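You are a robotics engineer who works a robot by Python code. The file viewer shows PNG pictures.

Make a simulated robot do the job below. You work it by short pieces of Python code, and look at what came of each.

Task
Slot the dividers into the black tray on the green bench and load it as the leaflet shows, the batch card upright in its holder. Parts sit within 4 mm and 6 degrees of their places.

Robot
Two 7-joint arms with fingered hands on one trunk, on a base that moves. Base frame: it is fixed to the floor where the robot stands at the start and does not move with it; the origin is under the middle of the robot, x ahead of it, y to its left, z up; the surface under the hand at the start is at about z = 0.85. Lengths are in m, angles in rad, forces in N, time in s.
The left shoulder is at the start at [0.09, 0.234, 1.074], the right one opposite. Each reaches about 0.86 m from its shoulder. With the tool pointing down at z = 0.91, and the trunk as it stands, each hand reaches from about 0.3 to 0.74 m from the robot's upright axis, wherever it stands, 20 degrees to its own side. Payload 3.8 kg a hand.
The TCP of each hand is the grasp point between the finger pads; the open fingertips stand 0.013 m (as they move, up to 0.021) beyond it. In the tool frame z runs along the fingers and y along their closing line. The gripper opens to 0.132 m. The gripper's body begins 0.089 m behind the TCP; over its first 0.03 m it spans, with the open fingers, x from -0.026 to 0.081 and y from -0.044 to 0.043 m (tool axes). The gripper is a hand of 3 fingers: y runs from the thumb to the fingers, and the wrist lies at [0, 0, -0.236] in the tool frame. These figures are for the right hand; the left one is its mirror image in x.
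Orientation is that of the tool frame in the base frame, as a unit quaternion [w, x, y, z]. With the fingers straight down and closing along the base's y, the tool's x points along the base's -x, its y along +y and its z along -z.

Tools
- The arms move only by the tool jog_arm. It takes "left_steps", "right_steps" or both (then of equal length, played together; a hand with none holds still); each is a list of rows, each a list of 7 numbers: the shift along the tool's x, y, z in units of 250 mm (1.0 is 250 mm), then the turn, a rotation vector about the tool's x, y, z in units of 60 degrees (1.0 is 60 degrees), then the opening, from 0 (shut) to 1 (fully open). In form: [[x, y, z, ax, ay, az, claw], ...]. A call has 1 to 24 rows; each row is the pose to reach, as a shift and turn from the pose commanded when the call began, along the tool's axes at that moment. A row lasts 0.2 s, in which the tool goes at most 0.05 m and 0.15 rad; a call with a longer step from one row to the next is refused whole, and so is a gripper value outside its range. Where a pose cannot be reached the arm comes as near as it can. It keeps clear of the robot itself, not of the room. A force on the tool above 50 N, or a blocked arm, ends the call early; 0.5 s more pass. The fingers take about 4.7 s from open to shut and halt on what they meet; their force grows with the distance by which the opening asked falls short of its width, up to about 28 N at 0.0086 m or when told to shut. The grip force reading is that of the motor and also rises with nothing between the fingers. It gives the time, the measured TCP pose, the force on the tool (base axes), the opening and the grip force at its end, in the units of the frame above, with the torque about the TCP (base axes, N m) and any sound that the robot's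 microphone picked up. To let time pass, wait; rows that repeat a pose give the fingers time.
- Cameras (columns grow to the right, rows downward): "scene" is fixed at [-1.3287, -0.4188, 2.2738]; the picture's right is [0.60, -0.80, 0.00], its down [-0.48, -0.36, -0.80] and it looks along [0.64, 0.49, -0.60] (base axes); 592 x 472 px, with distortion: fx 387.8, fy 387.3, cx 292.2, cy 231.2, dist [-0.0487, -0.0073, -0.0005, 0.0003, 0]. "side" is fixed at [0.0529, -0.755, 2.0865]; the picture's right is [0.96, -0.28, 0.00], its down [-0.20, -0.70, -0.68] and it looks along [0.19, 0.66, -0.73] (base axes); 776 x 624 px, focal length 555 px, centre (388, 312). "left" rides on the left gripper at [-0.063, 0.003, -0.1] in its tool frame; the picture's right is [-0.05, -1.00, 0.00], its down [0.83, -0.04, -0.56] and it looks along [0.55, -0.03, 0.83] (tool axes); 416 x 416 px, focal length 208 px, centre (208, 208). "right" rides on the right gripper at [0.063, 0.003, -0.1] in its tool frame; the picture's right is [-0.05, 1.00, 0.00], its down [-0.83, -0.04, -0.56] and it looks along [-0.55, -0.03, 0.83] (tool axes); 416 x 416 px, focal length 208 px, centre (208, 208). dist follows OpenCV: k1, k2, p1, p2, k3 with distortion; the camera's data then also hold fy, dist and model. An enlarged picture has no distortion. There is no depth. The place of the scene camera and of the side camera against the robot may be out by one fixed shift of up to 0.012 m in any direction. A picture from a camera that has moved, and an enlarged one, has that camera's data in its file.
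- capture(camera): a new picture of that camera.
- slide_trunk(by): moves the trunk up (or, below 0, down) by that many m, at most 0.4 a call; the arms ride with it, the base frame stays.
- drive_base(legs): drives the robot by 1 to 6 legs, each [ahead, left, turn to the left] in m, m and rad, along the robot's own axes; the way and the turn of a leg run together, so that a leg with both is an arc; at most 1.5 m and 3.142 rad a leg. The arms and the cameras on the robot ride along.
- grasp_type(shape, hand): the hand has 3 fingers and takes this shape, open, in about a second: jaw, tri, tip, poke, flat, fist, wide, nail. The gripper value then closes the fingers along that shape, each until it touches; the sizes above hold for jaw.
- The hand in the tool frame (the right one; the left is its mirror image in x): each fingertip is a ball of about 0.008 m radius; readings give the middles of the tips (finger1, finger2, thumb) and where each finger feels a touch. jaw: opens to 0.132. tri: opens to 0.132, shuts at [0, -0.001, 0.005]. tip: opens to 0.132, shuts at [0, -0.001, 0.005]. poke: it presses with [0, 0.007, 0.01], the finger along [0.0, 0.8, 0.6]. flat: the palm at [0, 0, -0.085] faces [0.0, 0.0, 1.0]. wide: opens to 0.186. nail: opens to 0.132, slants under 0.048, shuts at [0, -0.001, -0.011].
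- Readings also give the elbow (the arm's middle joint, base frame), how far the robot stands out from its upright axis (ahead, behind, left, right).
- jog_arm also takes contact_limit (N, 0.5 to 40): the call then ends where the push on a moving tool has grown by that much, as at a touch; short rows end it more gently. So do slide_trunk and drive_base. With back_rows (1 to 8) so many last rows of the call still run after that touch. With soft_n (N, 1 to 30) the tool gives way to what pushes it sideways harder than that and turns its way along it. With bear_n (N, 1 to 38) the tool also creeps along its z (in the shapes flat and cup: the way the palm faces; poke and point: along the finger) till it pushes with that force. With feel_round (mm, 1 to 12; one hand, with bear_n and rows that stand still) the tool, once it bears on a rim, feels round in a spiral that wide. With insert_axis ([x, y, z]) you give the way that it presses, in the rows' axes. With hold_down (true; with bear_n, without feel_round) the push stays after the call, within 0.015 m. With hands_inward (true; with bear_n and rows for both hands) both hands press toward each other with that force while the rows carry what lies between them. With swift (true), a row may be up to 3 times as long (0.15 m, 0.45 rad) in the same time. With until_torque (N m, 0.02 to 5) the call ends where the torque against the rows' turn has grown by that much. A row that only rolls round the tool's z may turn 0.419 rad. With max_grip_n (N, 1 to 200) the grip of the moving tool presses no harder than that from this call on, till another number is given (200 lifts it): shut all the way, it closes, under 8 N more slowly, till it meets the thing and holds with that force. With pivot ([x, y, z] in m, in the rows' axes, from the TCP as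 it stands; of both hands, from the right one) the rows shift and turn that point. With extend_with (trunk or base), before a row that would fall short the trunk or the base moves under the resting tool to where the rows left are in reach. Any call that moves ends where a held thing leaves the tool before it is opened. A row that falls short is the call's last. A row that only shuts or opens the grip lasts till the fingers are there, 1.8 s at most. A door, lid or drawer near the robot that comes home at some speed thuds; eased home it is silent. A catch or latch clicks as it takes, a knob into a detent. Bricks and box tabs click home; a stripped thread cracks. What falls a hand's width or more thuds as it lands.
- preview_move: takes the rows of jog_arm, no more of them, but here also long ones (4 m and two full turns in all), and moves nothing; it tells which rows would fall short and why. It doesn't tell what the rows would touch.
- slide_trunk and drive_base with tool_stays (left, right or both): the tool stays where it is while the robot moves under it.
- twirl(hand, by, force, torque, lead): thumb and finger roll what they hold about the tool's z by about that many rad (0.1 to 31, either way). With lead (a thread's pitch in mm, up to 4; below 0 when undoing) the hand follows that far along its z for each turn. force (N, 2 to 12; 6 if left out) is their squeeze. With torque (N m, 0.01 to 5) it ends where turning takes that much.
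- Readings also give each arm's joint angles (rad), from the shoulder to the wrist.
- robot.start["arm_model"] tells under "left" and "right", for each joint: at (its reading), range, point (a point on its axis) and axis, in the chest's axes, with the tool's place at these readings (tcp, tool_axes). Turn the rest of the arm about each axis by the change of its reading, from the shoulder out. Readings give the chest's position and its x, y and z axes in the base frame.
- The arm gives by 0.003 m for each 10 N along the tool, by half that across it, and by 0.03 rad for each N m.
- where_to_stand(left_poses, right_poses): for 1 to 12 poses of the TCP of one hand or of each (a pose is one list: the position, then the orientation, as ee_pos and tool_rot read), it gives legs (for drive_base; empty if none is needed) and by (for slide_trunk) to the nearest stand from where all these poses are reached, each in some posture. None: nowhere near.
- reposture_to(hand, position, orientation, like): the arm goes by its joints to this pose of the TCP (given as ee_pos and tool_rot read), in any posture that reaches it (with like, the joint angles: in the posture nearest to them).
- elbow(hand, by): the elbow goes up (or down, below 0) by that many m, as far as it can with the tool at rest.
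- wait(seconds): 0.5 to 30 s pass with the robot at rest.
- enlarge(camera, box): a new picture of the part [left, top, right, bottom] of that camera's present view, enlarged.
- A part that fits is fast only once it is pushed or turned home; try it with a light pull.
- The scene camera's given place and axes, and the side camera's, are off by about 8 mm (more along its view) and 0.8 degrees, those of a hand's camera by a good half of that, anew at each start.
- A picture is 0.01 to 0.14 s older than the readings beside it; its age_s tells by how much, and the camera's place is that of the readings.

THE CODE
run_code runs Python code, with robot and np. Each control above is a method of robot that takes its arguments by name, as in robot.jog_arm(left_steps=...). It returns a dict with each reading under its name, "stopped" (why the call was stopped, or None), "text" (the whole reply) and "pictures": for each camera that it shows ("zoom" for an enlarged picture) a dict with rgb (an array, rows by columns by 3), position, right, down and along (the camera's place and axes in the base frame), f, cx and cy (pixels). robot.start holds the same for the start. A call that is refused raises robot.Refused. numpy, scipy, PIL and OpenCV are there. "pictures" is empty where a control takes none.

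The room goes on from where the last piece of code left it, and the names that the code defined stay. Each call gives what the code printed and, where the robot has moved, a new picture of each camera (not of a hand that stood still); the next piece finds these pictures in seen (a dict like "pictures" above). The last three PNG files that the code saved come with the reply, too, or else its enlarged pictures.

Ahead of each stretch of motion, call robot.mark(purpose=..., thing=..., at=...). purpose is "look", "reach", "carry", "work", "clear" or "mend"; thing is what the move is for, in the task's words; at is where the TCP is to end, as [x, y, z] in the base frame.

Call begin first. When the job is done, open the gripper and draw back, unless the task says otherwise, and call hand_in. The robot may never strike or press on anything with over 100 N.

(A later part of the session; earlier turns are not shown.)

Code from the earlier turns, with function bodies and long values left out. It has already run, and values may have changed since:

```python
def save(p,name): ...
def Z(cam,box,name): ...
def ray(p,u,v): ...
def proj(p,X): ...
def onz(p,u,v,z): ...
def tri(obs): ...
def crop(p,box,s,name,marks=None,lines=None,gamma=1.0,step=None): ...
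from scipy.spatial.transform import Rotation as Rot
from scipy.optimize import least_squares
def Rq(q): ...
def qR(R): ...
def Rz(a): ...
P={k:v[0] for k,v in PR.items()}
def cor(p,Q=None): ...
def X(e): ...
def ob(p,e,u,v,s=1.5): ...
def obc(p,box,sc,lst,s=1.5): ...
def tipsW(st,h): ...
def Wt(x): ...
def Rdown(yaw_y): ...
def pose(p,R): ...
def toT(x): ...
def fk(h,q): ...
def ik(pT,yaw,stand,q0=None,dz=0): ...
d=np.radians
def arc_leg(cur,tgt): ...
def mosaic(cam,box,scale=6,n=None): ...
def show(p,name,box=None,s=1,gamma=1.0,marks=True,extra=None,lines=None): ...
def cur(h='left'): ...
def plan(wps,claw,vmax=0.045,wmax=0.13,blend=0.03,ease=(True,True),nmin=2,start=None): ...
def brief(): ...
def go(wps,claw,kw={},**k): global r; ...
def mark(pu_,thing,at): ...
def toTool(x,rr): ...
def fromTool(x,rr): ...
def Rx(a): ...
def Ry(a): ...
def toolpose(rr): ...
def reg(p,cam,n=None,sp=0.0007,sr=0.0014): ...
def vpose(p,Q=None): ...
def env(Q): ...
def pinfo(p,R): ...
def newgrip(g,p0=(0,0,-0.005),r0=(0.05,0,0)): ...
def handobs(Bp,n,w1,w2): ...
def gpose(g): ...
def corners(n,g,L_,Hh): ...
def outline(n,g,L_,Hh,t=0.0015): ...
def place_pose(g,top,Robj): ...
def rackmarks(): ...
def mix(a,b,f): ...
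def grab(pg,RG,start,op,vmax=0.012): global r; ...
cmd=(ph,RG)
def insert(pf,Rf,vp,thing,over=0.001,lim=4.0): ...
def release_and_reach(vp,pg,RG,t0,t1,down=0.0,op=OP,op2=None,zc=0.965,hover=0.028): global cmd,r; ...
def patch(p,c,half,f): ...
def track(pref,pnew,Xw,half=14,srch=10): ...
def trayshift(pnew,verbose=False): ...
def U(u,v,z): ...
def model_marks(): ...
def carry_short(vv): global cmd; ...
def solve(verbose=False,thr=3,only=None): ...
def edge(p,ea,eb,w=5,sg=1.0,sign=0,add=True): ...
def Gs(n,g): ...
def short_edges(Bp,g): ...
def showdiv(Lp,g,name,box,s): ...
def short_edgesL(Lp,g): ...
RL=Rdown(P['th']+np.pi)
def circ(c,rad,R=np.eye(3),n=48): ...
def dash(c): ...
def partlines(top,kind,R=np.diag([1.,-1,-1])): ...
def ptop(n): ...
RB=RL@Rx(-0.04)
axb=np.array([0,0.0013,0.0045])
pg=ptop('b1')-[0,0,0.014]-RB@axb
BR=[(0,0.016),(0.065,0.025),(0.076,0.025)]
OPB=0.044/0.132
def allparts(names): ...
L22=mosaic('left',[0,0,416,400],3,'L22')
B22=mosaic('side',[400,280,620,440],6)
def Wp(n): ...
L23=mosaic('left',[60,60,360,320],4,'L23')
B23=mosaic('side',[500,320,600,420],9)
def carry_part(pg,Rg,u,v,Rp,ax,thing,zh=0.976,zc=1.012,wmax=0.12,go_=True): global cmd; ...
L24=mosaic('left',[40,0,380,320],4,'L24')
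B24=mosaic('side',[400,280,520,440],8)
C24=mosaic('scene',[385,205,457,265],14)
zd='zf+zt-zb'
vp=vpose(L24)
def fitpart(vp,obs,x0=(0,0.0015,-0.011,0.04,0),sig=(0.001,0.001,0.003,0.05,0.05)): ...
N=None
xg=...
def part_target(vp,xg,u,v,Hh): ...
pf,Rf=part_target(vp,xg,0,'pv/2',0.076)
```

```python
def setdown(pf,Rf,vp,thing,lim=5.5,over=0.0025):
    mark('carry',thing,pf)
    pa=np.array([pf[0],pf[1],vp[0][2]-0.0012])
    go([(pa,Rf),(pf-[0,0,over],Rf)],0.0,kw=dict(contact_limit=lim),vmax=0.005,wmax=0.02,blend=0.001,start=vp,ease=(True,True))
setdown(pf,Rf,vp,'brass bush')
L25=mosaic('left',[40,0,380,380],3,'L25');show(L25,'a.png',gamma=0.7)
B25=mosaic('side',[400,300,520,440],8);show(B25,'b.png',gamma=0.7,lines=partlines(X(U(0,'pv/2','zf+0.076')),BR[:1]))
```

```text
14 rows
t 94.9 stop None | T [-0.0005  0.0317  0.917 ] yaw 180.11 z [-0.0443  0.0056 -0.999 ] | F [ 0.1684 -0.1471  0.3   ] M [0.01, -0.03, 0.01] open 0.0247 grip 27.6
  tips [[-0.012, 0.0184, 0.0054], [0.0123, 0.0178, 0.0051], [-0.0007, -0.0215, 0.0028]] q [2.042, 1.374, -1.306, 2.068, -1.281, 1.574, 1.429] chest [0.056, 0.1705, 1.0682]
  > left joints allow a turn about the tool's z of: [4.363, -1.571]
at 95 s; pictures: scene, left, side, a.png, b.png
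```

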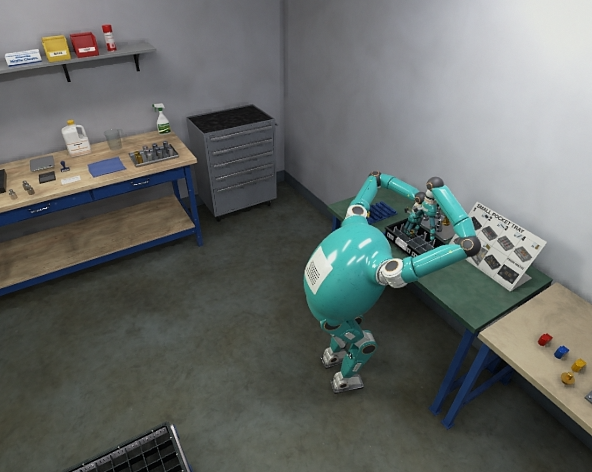

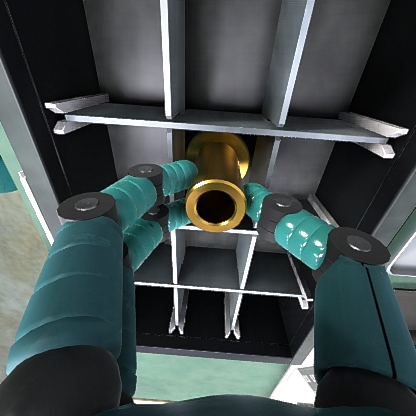

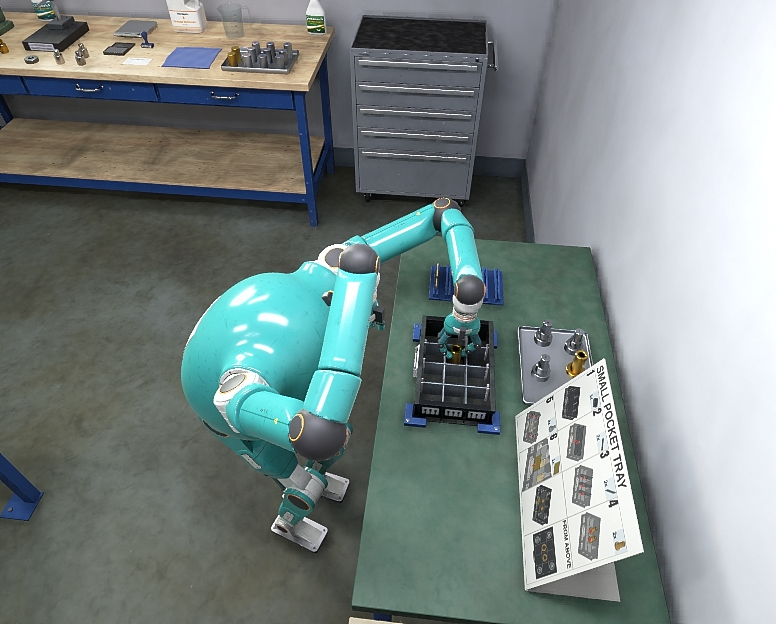

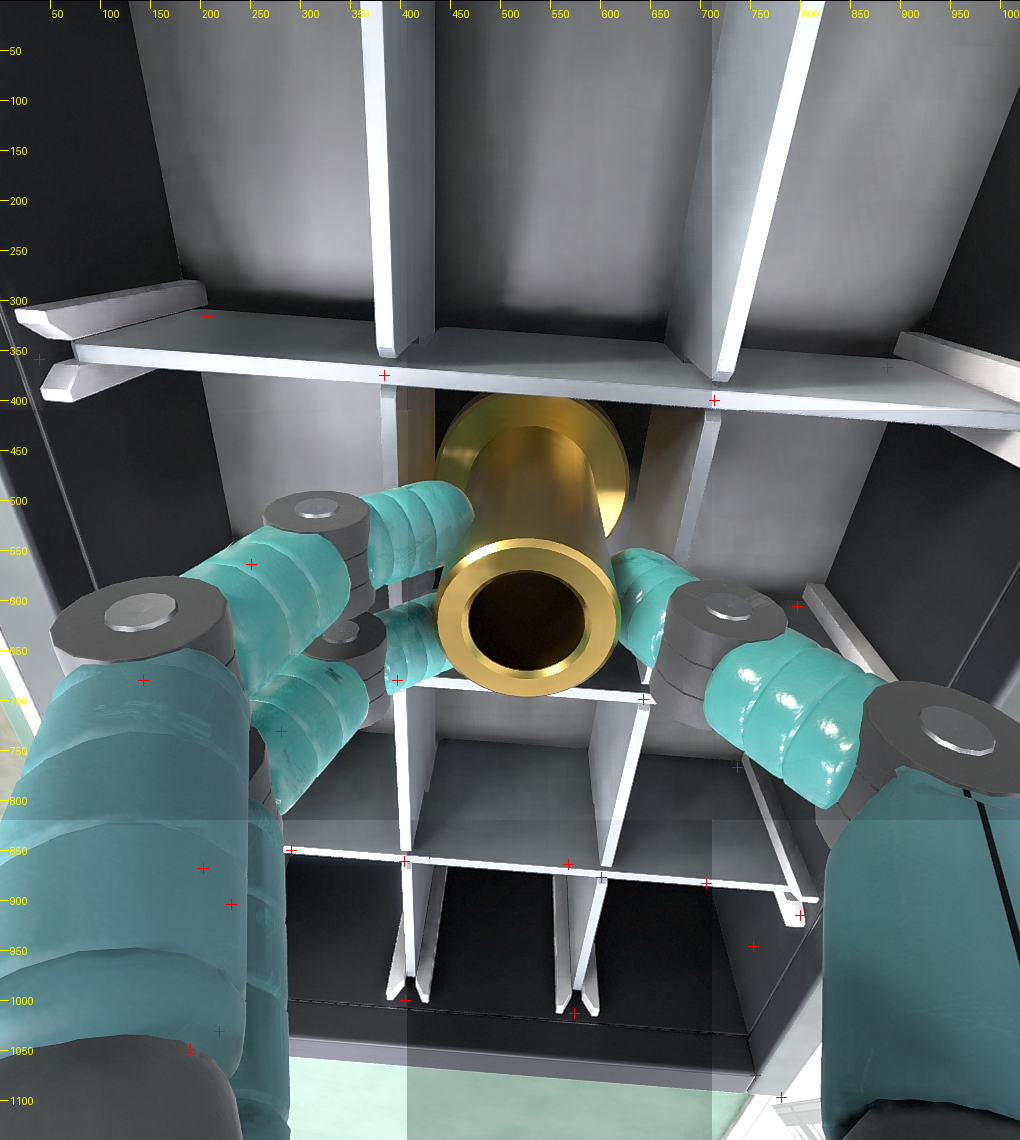

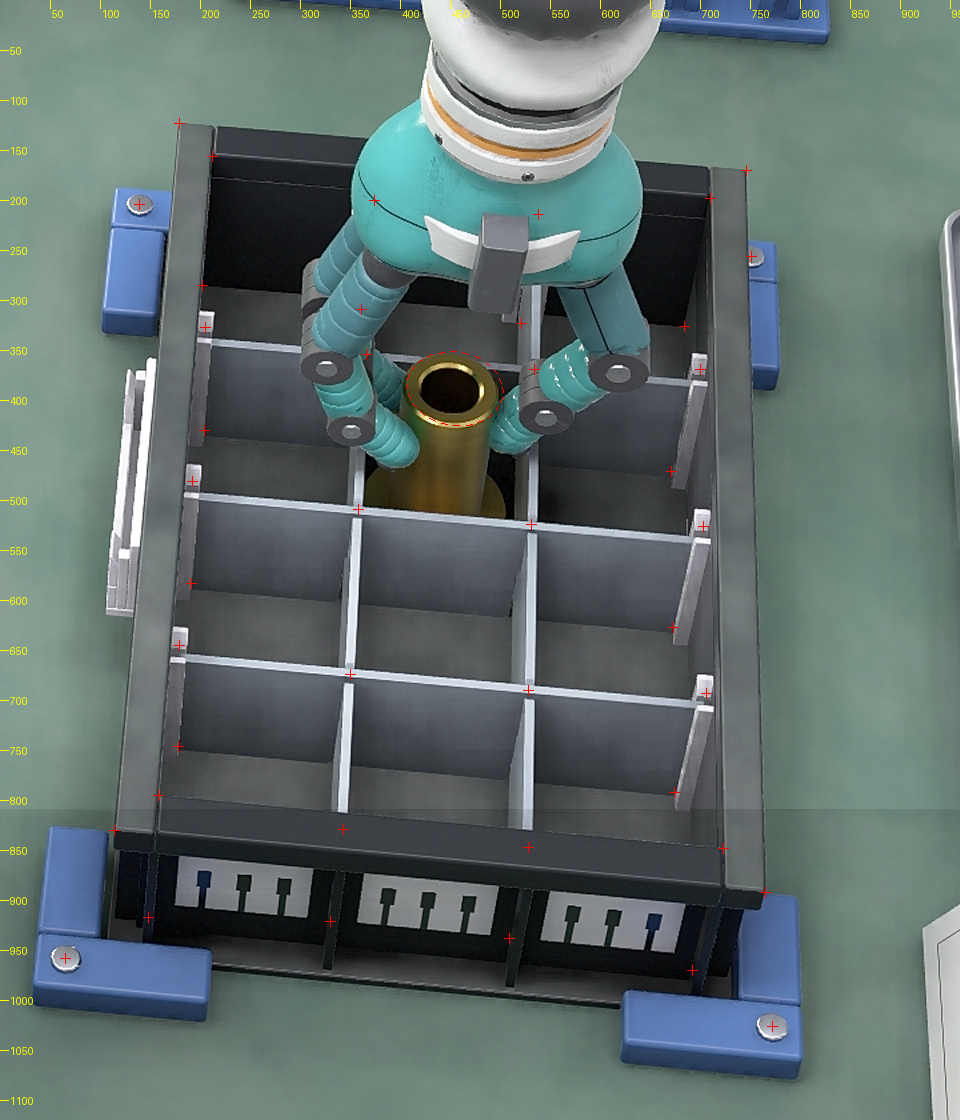

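```python
s=(pf-[0,0,0.001],Rf)
mark('clear','brass bush',[pf[0],pf[1],0.985])
r=robot.jog_arm(left_steps=[[0,0,0,0,0,0,0.038/0.132]]+plan([([pf[0],pf[1],0.985],Rf)],OPB,start=s,vmax=0.03));brief()
cmd=(np.array([pf[0],pf[1],0.985]),Rf)
print('base',toT(r['robot x, y, heading'][:2]+[0]),np.degrees(r['robot x, y, heading'][2]-P['th']))
for stand in [(-0.408,-0.02,d(-35)),(-0.408,-0.04,d(-33))]:
    print(stand)
    for pT,yw in [((0.357,-0.033,0.92),180),((0.357,-0.033,1.012),180),((0.347,0.13,1.012),180),((0.011,-0.034,0.918),180),((0.011,-0.034,1.0),180),((0.011,0.033,0.985),180),((0.065,0.108,0.92),230),((0.065,0.108,1.01),230),((0.065,-0.108,0.92),130)]:
        q,e,el=ik(pT,d(yw),stand,q0=r['left_joint angles']);print(pT,yw,np.round(q,2),round(e,2),np.round(el,2))
B26=mosaic('side',[400,300,520,440],8);show(B26,'b.png',gamma=0.7,lines=partlines(X(U(0,'pv/2','zf+0.076')),BR[:1]))
```

```text
t 98.2 stop None | T [-0.002   0.0321  0.9839] yaw 180.11 z [-0.0443  0.0056 -0.999 ] | F [-0.5385 -0.0045  0.2   ] M [0.03, 0.04, 0.02] open 0.0421 grip 0.0
  tips [[-0.0114, 0.0302, 0.0058], [0.0113, 0.0301, 0.0049], [0.001, -0.0312, 0.0047]] q [2.143, 1.377, -1.23, 1.993, -1.166, 1.716, 1.415] chest [0.0561, 0.1703, 1.0681]
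  > left joints allow a turn about the tool's z of: [4.538, -1.571]
base [-0.478  -0.0462  0.    ] -15.475412340062233
(-0.408, -0.02, np.float64(-0.6108652381980153))
(0.357, -0.033, 0.92) 180 [ 2.12  1.23 -1.65  0.89 -1.26  1.57  0.71] 0.0 [0.11 0.14 1.15]
(0.357, -0.033, 1.012) 180 [ 2.33  1.15 -1.8   0.67 -1.17  1.73  0.6 ] 0.0 [0.1  0.11 1.19]
(0.347, 0.13, 1.012) 180 [ 2.33  1.57 -1.73  0.97 -1.3   1.76  0.49] 0.0 [0.08 0.24 1.18]
(0.011, -0.034, 0.918) 180 [ 2.1   1.62 -1.32  2.42 -1.24  1.51  1.88] 0.0 [0.08 0.26 1.16]
(0.011, -0.034, 1.0) 180 [ 2.32  1.62 -1.29  2.3  -1.03  1.67  1.85] 0.0 [0.07 0.26 1.19]
(0.011, 0.033, 0.985) 180 [ 1.58  1.85 -0.53  2.4  -0.99  1.72  1.72] 0.0 [0.03 0.33 1.16]
(0.065, 0.108, 0.92) 230 [ 1.48  2.23 -0.93  2.39 -1.14  1.35  2.1 ] 0.0 [-0.06  0.37  1.21]
(0.065, 0.108, 1.01) 230 [ 1.55  2.23 -0.7   2.24 -0.95  1.64  2.08] 0.01 [-0.06  0.38  1.21]
(0.065, -0.108, 0.92) 130 [ 2.15  1.39 -1.42  2.1  -1.29  1.51  0.91] 0.02 [0.1  0.19 1.16]
(-0.408, -0.04, np.float64(-0.5759586531581288))
(0.357, -0.033, 0.92) 180 [ 2.11  1.21 -1.62  0.87 -1.27  1.58  0.68] 0.0 [0.11 0.13 1.14]
(0.357, -0.033, 1.012) 180 [ 2.32  1.13 -1.77  0.65 -1.19  1.74  0.57] 0.0 [0.1  0.1  1.19]
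(0.347, 0.13, 1.012) 180 [ 2.33  1.53 -1.74  0.92 -1.29  1.76  0.44] 0.0 [0.07 0.23 1.18]
(0.011, -0.034, 0.918) 180 [ 2.07  1.64 -1.29  2.43 -1.24  1.51  1.84] 0.0 [0.06 0.26 1.16]
(0.011, -0.034, 1.0) 180 [ 2.3   1.64 -1.27  2.31 -1.03  1.68  1.8 ] 0.0 [0.05 0.26 1.19]
(0.011, 0.033, 0.985) 180 [ 1.41  1.87 -0.37  2.39 -0.99  1.72  1.66] 0.0 [0.01 0.33 1.16]
(0.065, 0.108, 0.92) 230 [ 1.49  2.24 -0.95  2.37 -1.14  1.36  2.04] 0.0 [-0.07  0.37  1.21]
(0.065, 0.108, 1.01) 230 [ 1.57  2.22 -0.73  2.23 -0.96  1.64  2.03] 0.01 [-0.08  0.37  1.21]
(0.065, -0.108, 0.92) 130 [ 2.07  1.39 -1.31  2.12 -1.3   1.56  0.9 ] 0.02 [0.1  0.19 1.15]
at 98 s; pictures: scene, left, side, b.png
```

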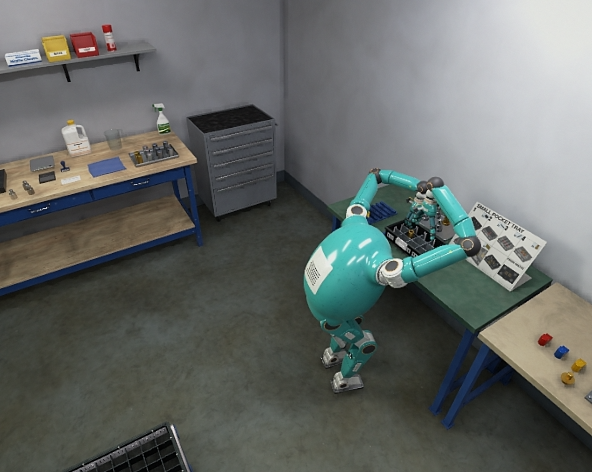

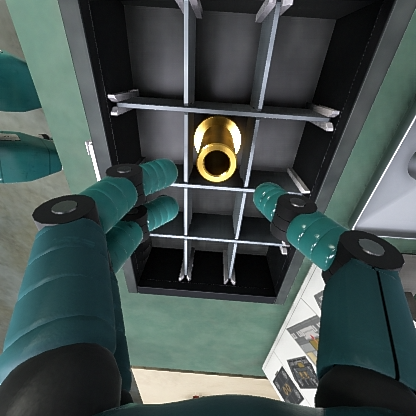

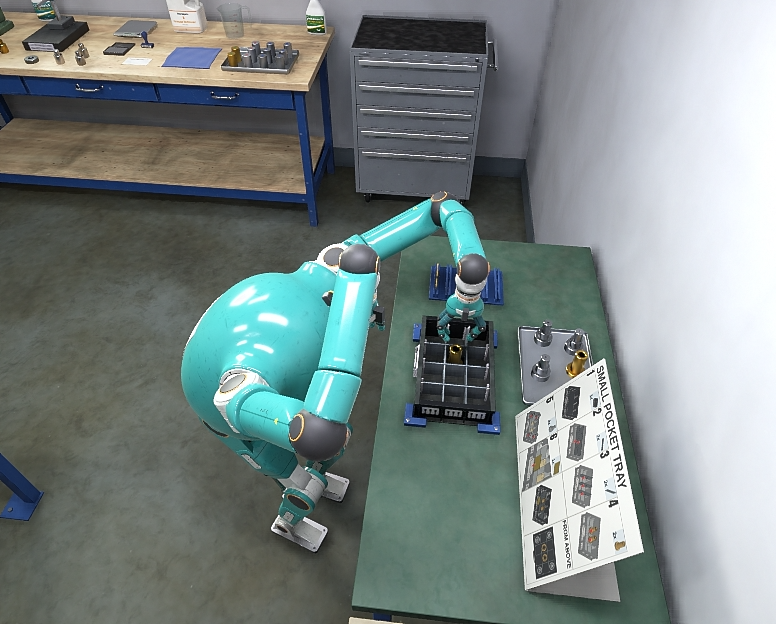

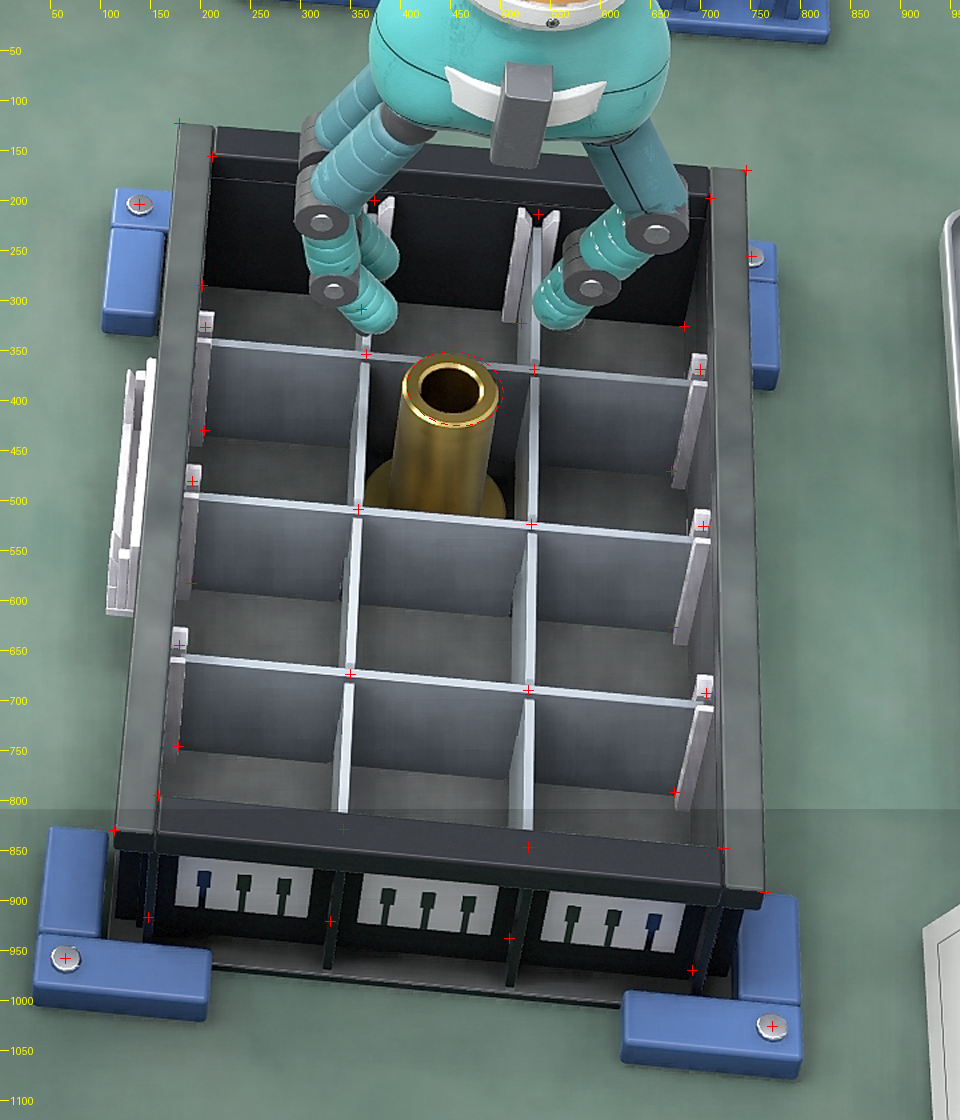

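```python
g_=X('T(-0.408,-0.025,0)');STAND_B=[g_[0],g_[1],P['th']+d(-35)];STAND_A1=list(r['robot x, y, heading'])
leg=arc_leg(r['robot x, y, heading'],STAND_B);print(leg)
RB=RL@Rx(-0.045);axb=np.array([-0.0005,0.0003,0.0045])
pg=ptop('b2')-[0,0,0.014]-RB@axb
mark('reach','brass bush',pg)
r=robot.drive_base(legs=[leg],tool_stays='left');brief()
print('base',toT(r['robot x, y, heading'][:2]+[0]),np.degrees(r['robot x, y, heading'][2]-P['th']))
L27=mosaic('left',[40,0,380,380],3,'L27');show(L27,'a.png',gamma=0.7);print(pinfo(*vpose(L27)))
```

```text
[0.05452390246639698, 0.04928334321118981, -0.34076833976016896]
t 101.9 stop None | T [0.0005 0.0309 0.9821] yaw 179.61 z [-0.0449  0.0086 -0.999 ] | F [-0.1517  0.3701  0.    ] M [-0.04, 0.03, 0.0] open 0.0421 grip 0.0
  tips [[-0.0114, 0.0302, 0.0058], [0.0113, 0.0301, 0.0049], [0.001, -0.0312, 0.0047]] q [2.122, 1.895, -1.124, 2.45, -0.965, 1.672, 1.703] chest [0.1189, 0.1546, 1.0672]
base [-0.4077 -0.0265  0.    ] -34.66949847694481
T [-0.0001  0.0314  0.9838] yaw 179.63 z [-0.0452  0.0083 -0.9989]
at 102 s; pictures: scene, right, side, a.png
```

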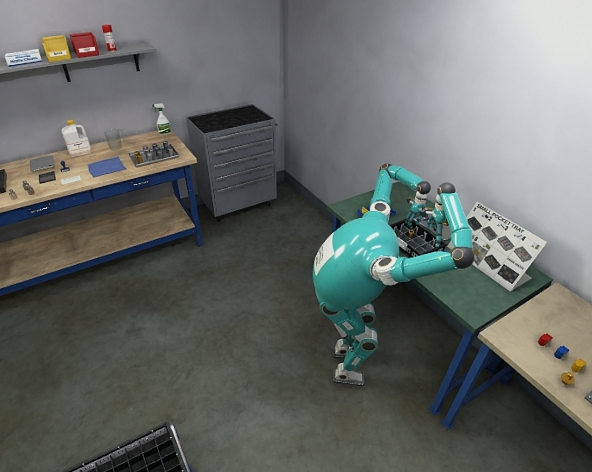

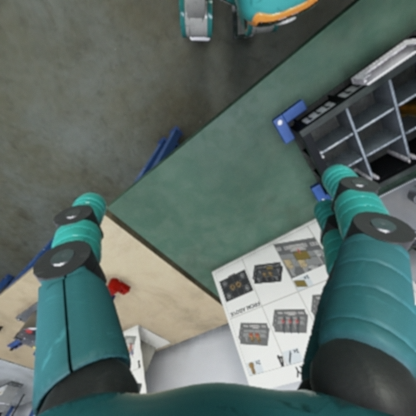

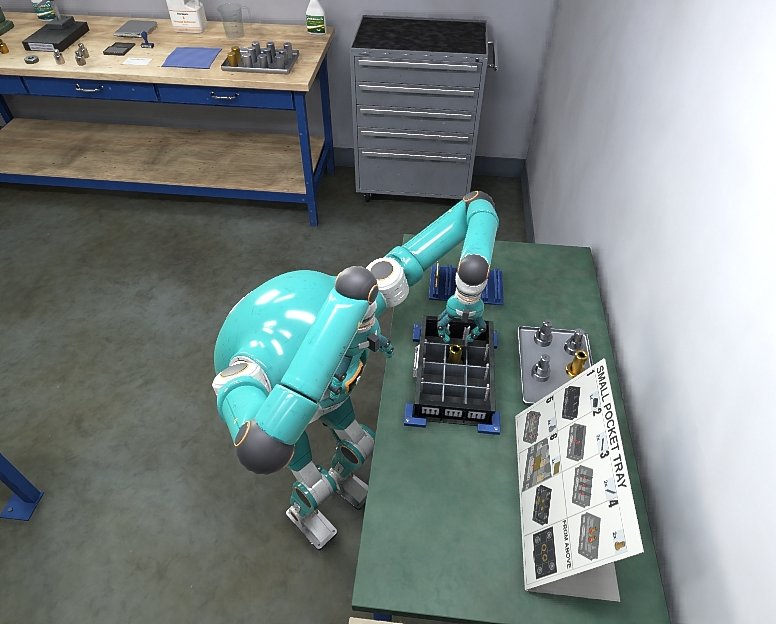

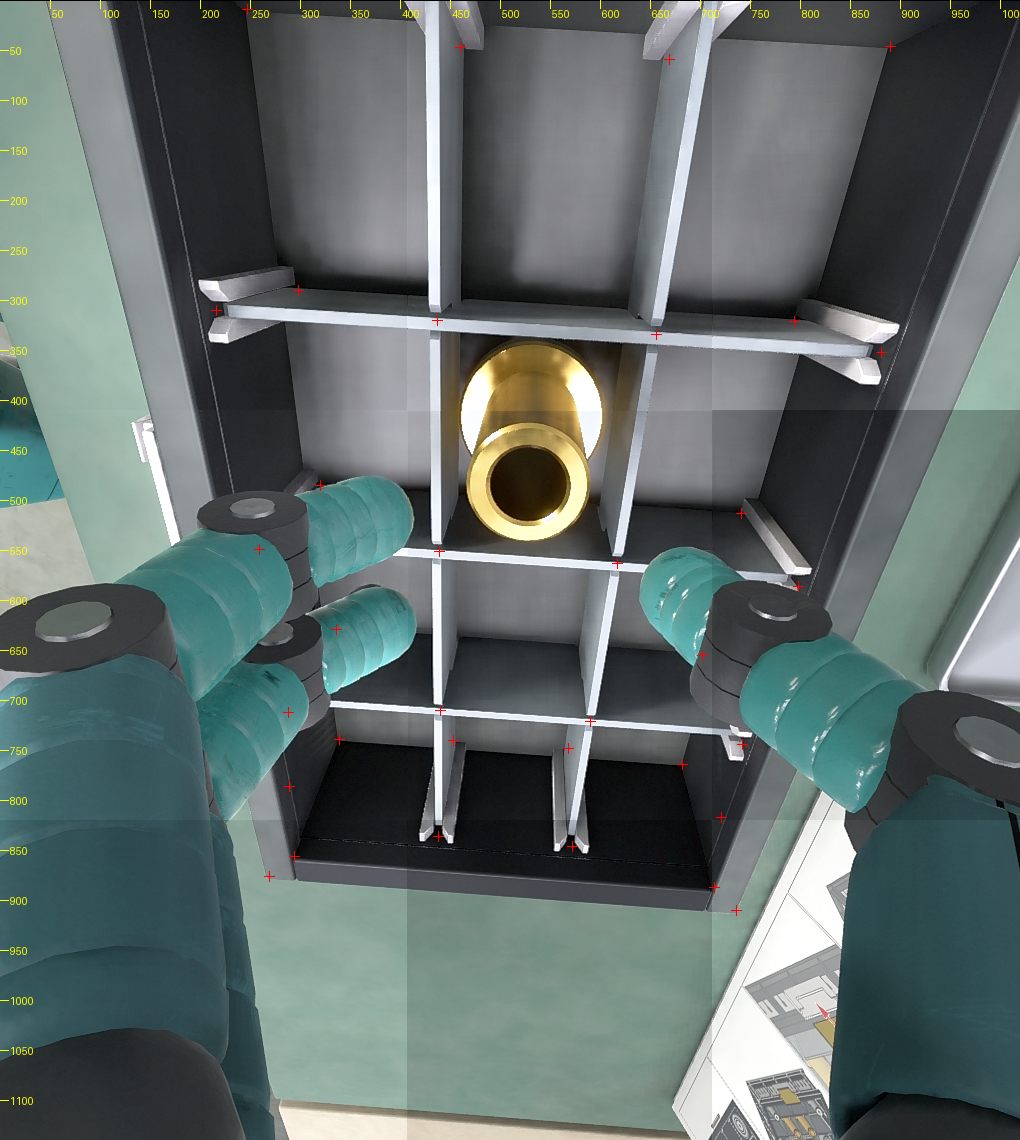

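```python
mark('reach','brass bush',pg)
go([([pg[0],pg[1],0.982],RB),(pg+[0,0,0.033],RB)],OPB,vmax=0.04,blend=0.04,start=vpose(L27))
cmd=(pg+[0,0,0.033],RB);print('cmd',pinfo(*cmd))
L28=mosaic('left',[0,0,416,400],3,'L28');show(L28,'a.png',gamma=0.7,lines=allparts(['b2','t1','t3','t4']),extra=[ptop(n) for n in ['t3','b2','t1','t4']]);print(pinfo(*vpose(L28)))
B28=mosaic('side',[500,280,660,420],6);show(B28,'b.png',gamma=0.7)
```

```text
11 rows
t 104.5 stop None | T [0.331  0.0499 0.948 ] yaw 180.11 z [-0.0466  0.0023 -0.9989] | F [ 0.0424 -0.631   0.4   ] M [0.01, -0.03, -0.01] open 0.0421 grip 0.0
  tips [[-0.0114, 0.0302, 0.0058], [0.0113, 0.0301, 0.0049], [0.001, -0.0312, 0.0047]] q [1.934, 1.492, -1.281, 1.134, -1.389, 1.751, 0.726] chest [0.1187, 0.1546, 1.0673]
  > left joints allow a turn about the tool's z of: [3.665, -2.269]
cmd T [0.3321 0.0483 0.9514] yaw 180.00 z [-0.045  0.    -0.999]
T [0.3301 0.049  0.949 ] yaw 180.13 z [-0.0467  0.0032 -0.9989]
at 105 s; pictures: scene, left, side, a.png, b.png
```

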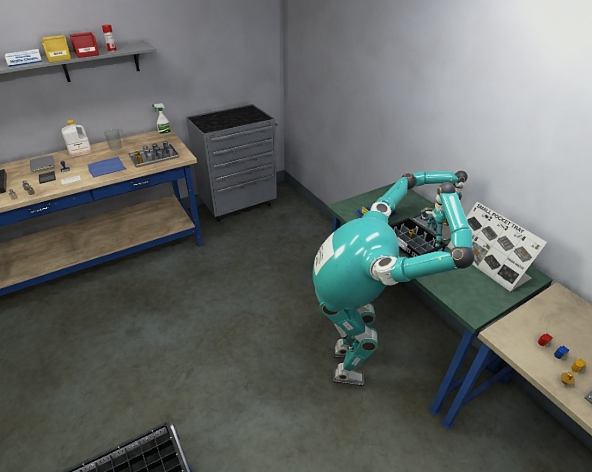

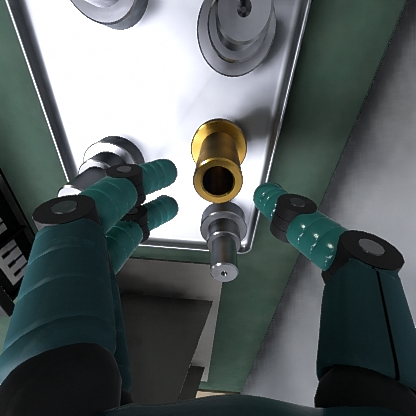

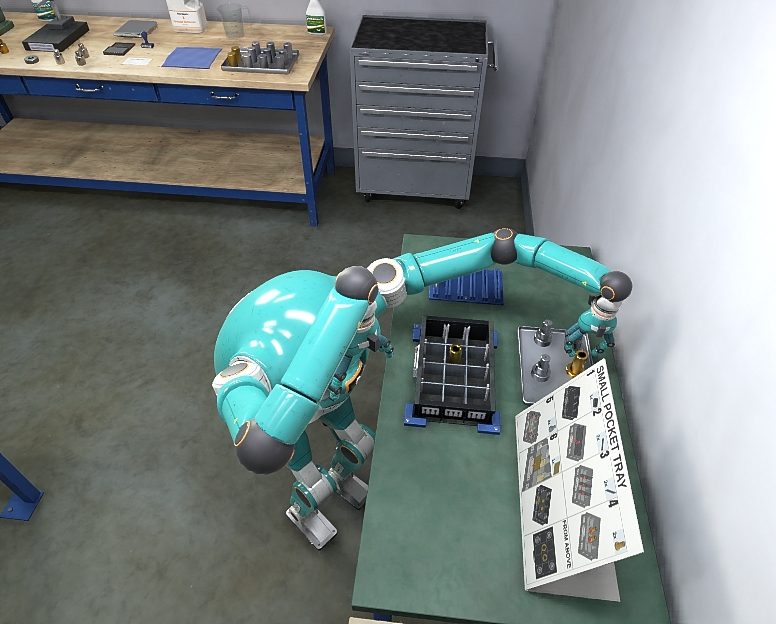

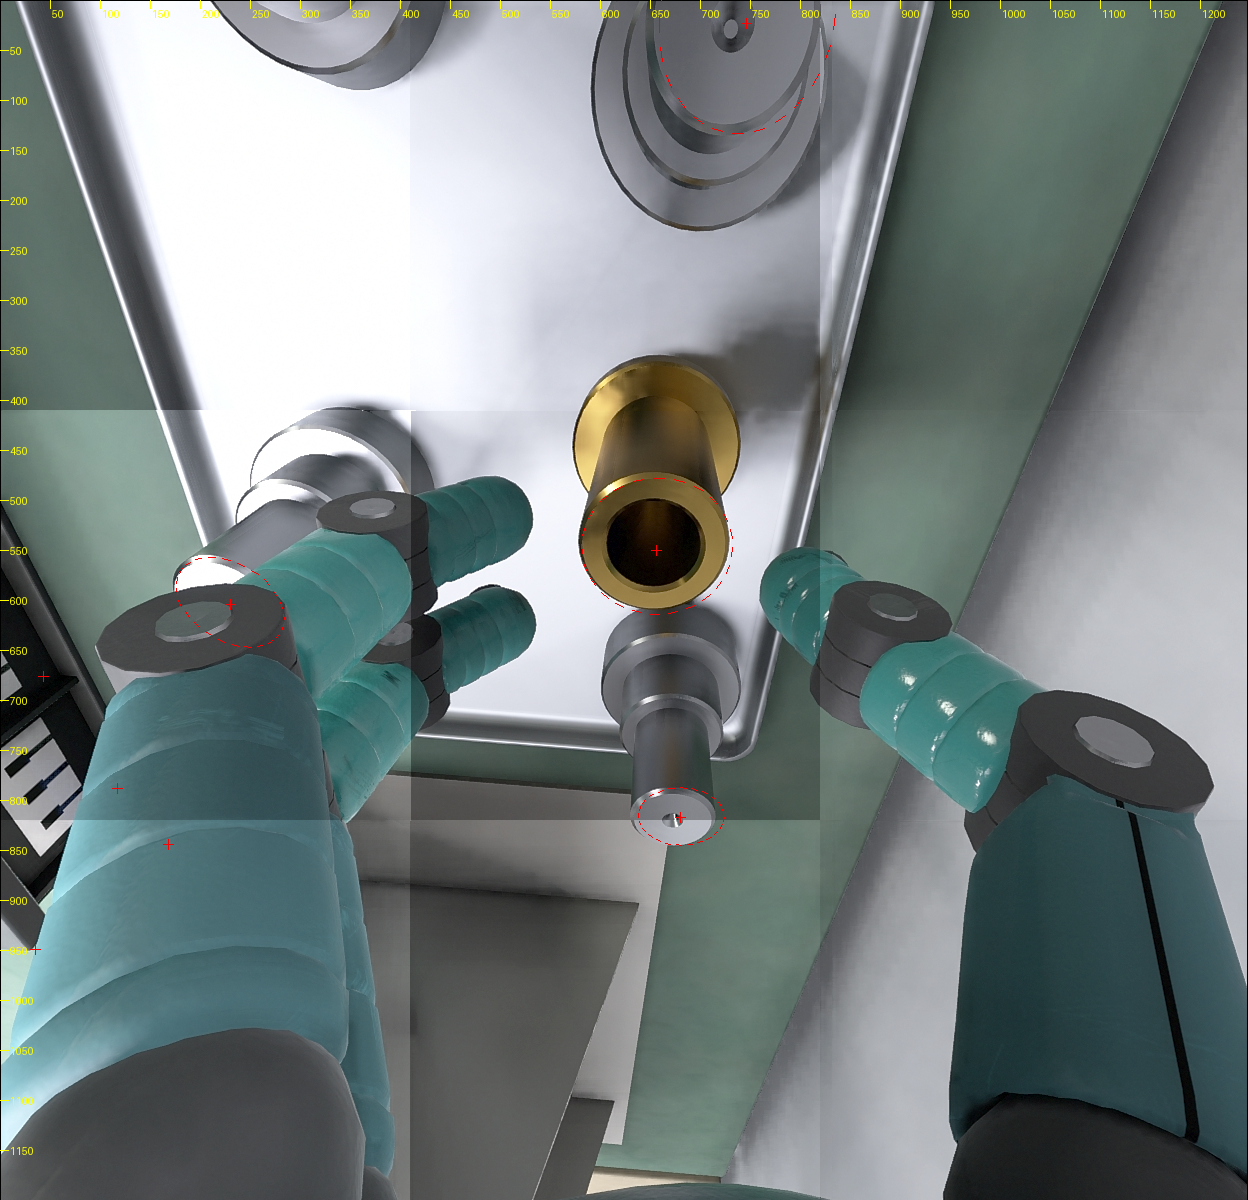

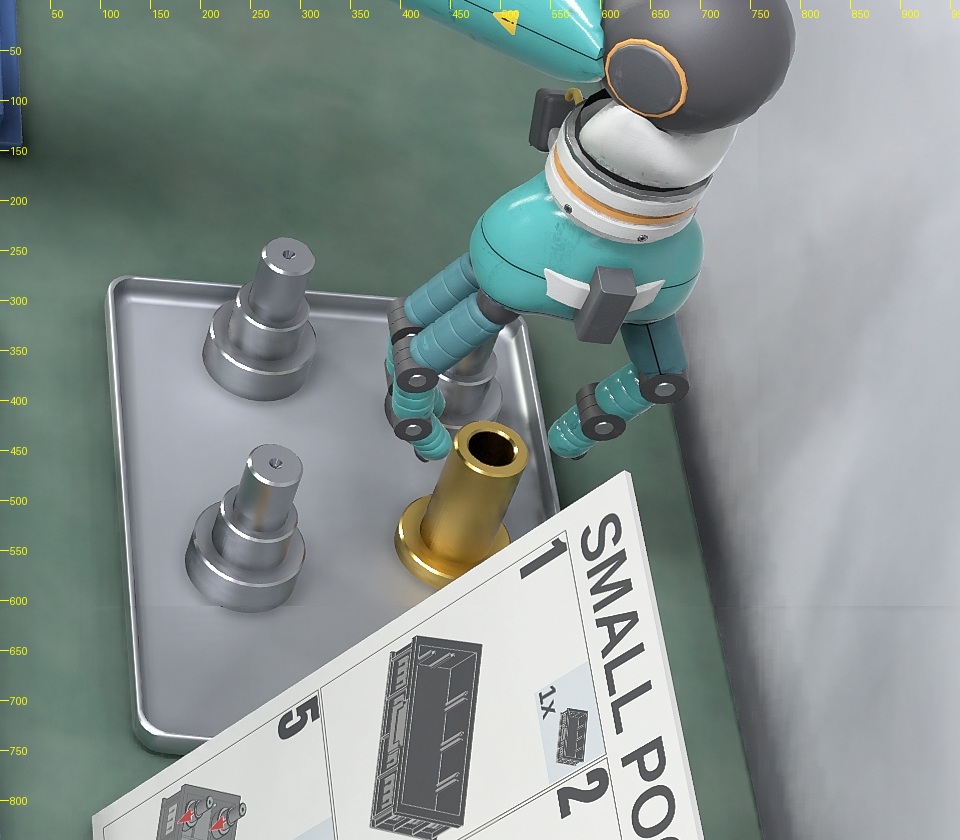

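```python
obc(L28,(0,0),1,[(Wp('b2'),654,545),(Wp('t3'),733,25),(Wp('t4'),673,820)],1.5)
handobs(B28,'L28',(642.5,238),(567.5,209))
solve(only=['L28','t4','t3','b2'])
vp=vpose(L28);print('vision',pinfo(*vp));pg=ptop('b2')-[0,0,0.014]-RB@axb;print('aim',pinfo(pg,RB),toT(ptop('t3')),toT(ptop('t4')))
print('bench back edge',toT(onz(cor(L28),1220,0,0.848)),toT(onz(cor(L28),722,1175,0.848)))
mark('reach','brass bush',pg)
grab(pg,RB,mix(cmd,vp,0.6),OPB,vmax=0.015)
assert r['left_finger_force']>15 and r['stopped'] is None and np.linalg.norm(r['left_contact_force'])<6 and r['left_opening']>0.02
carry_part(pg,RB,0,'-pv/2',RB,axb,'brass bush',zh=0.978)
L29=mosaic('left',[40,0,380,320],4,'L29');show(L29,'a.png',gamma=0.7)
B29=mosaic('side',[400,300,520,440],8);show(B29,'b.png',gamma=0.7)
C29=mosaic('scene',[385,205,457,265],14);show(C29,'c.png',gamma=0.7)
```

```text
rms 0.59
vision T [0.3314 0.0485 0.9486] yaw 180.15 z [-0.0468  0.0038 -0.9989]
aim T [0.3326 0.0491 0.9184] yaw 180.00 z [-0.045  0.    -0.999] [0.3361 0.1302 0.93  ] [ 0.3448 -0.0332  0.93  ]
bench back edge [0.4491 0.1557 0.848 ] [ 0.4477 -0.5942  0.848 ]
t 107.0 stop None | T [0.3333 0.0493 0.9191] yaw 180.11 z [-0.0466  0.0023 -0.9989] | F [-1.2241 -0.1774 -0.6   ] M [-0.01, 0.0, 0.01] open 0.0225 grip 23.8
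  tips [[-0.0115, 0.0205, 0.005], [0.0122, 0.0201, 0.0054], [-0.0005, -0.0195, 0.0042]] q [1.871, 1.492, -1.285, 1.152, -1.384, 1.682, 0.724] chest [0.1189, 0.1544, 1.0672]
  > left joints allow a turn about the tool's z of: [3.665, -2.269]
every row is in reach
left fingertips at the last pose, as now bent (base frame): [[0.456, 0.046, 0.975], [0.447, 0.023, 0.975], [0.488, 0.02, 0.974]]
19 rows
t 111.2 stop None | T [ 0.0004 -0.0356  0.9794] yaw 180.1 z [-0.0427 -0.0027 -0.9991] | F [ 0.   0.  -4.3] M [0.02, 0.03, 0.03] open 0.0225 grip 28.8
  tips [[-0.0115, 0.0205, 0.005], [0.0119, 0.0185, 0.0059], [-0.0005, -0.0195, 0.0042]] q [2.142, 1.634, -1.154, 2.36, -1.037, 1.642, 1.874] chest [0.1197, 0.1529, 1.0665]
  > left joints allow a turn about the tool's z of: [5.061, -1.047]
cmd T [ 0.0015 -0.0354  0.978 ] yaw 180.00 z [-0.045  0.    -0.999]
at 111 s; pictures: scene, left, side, a.png, b.png, c.png
```

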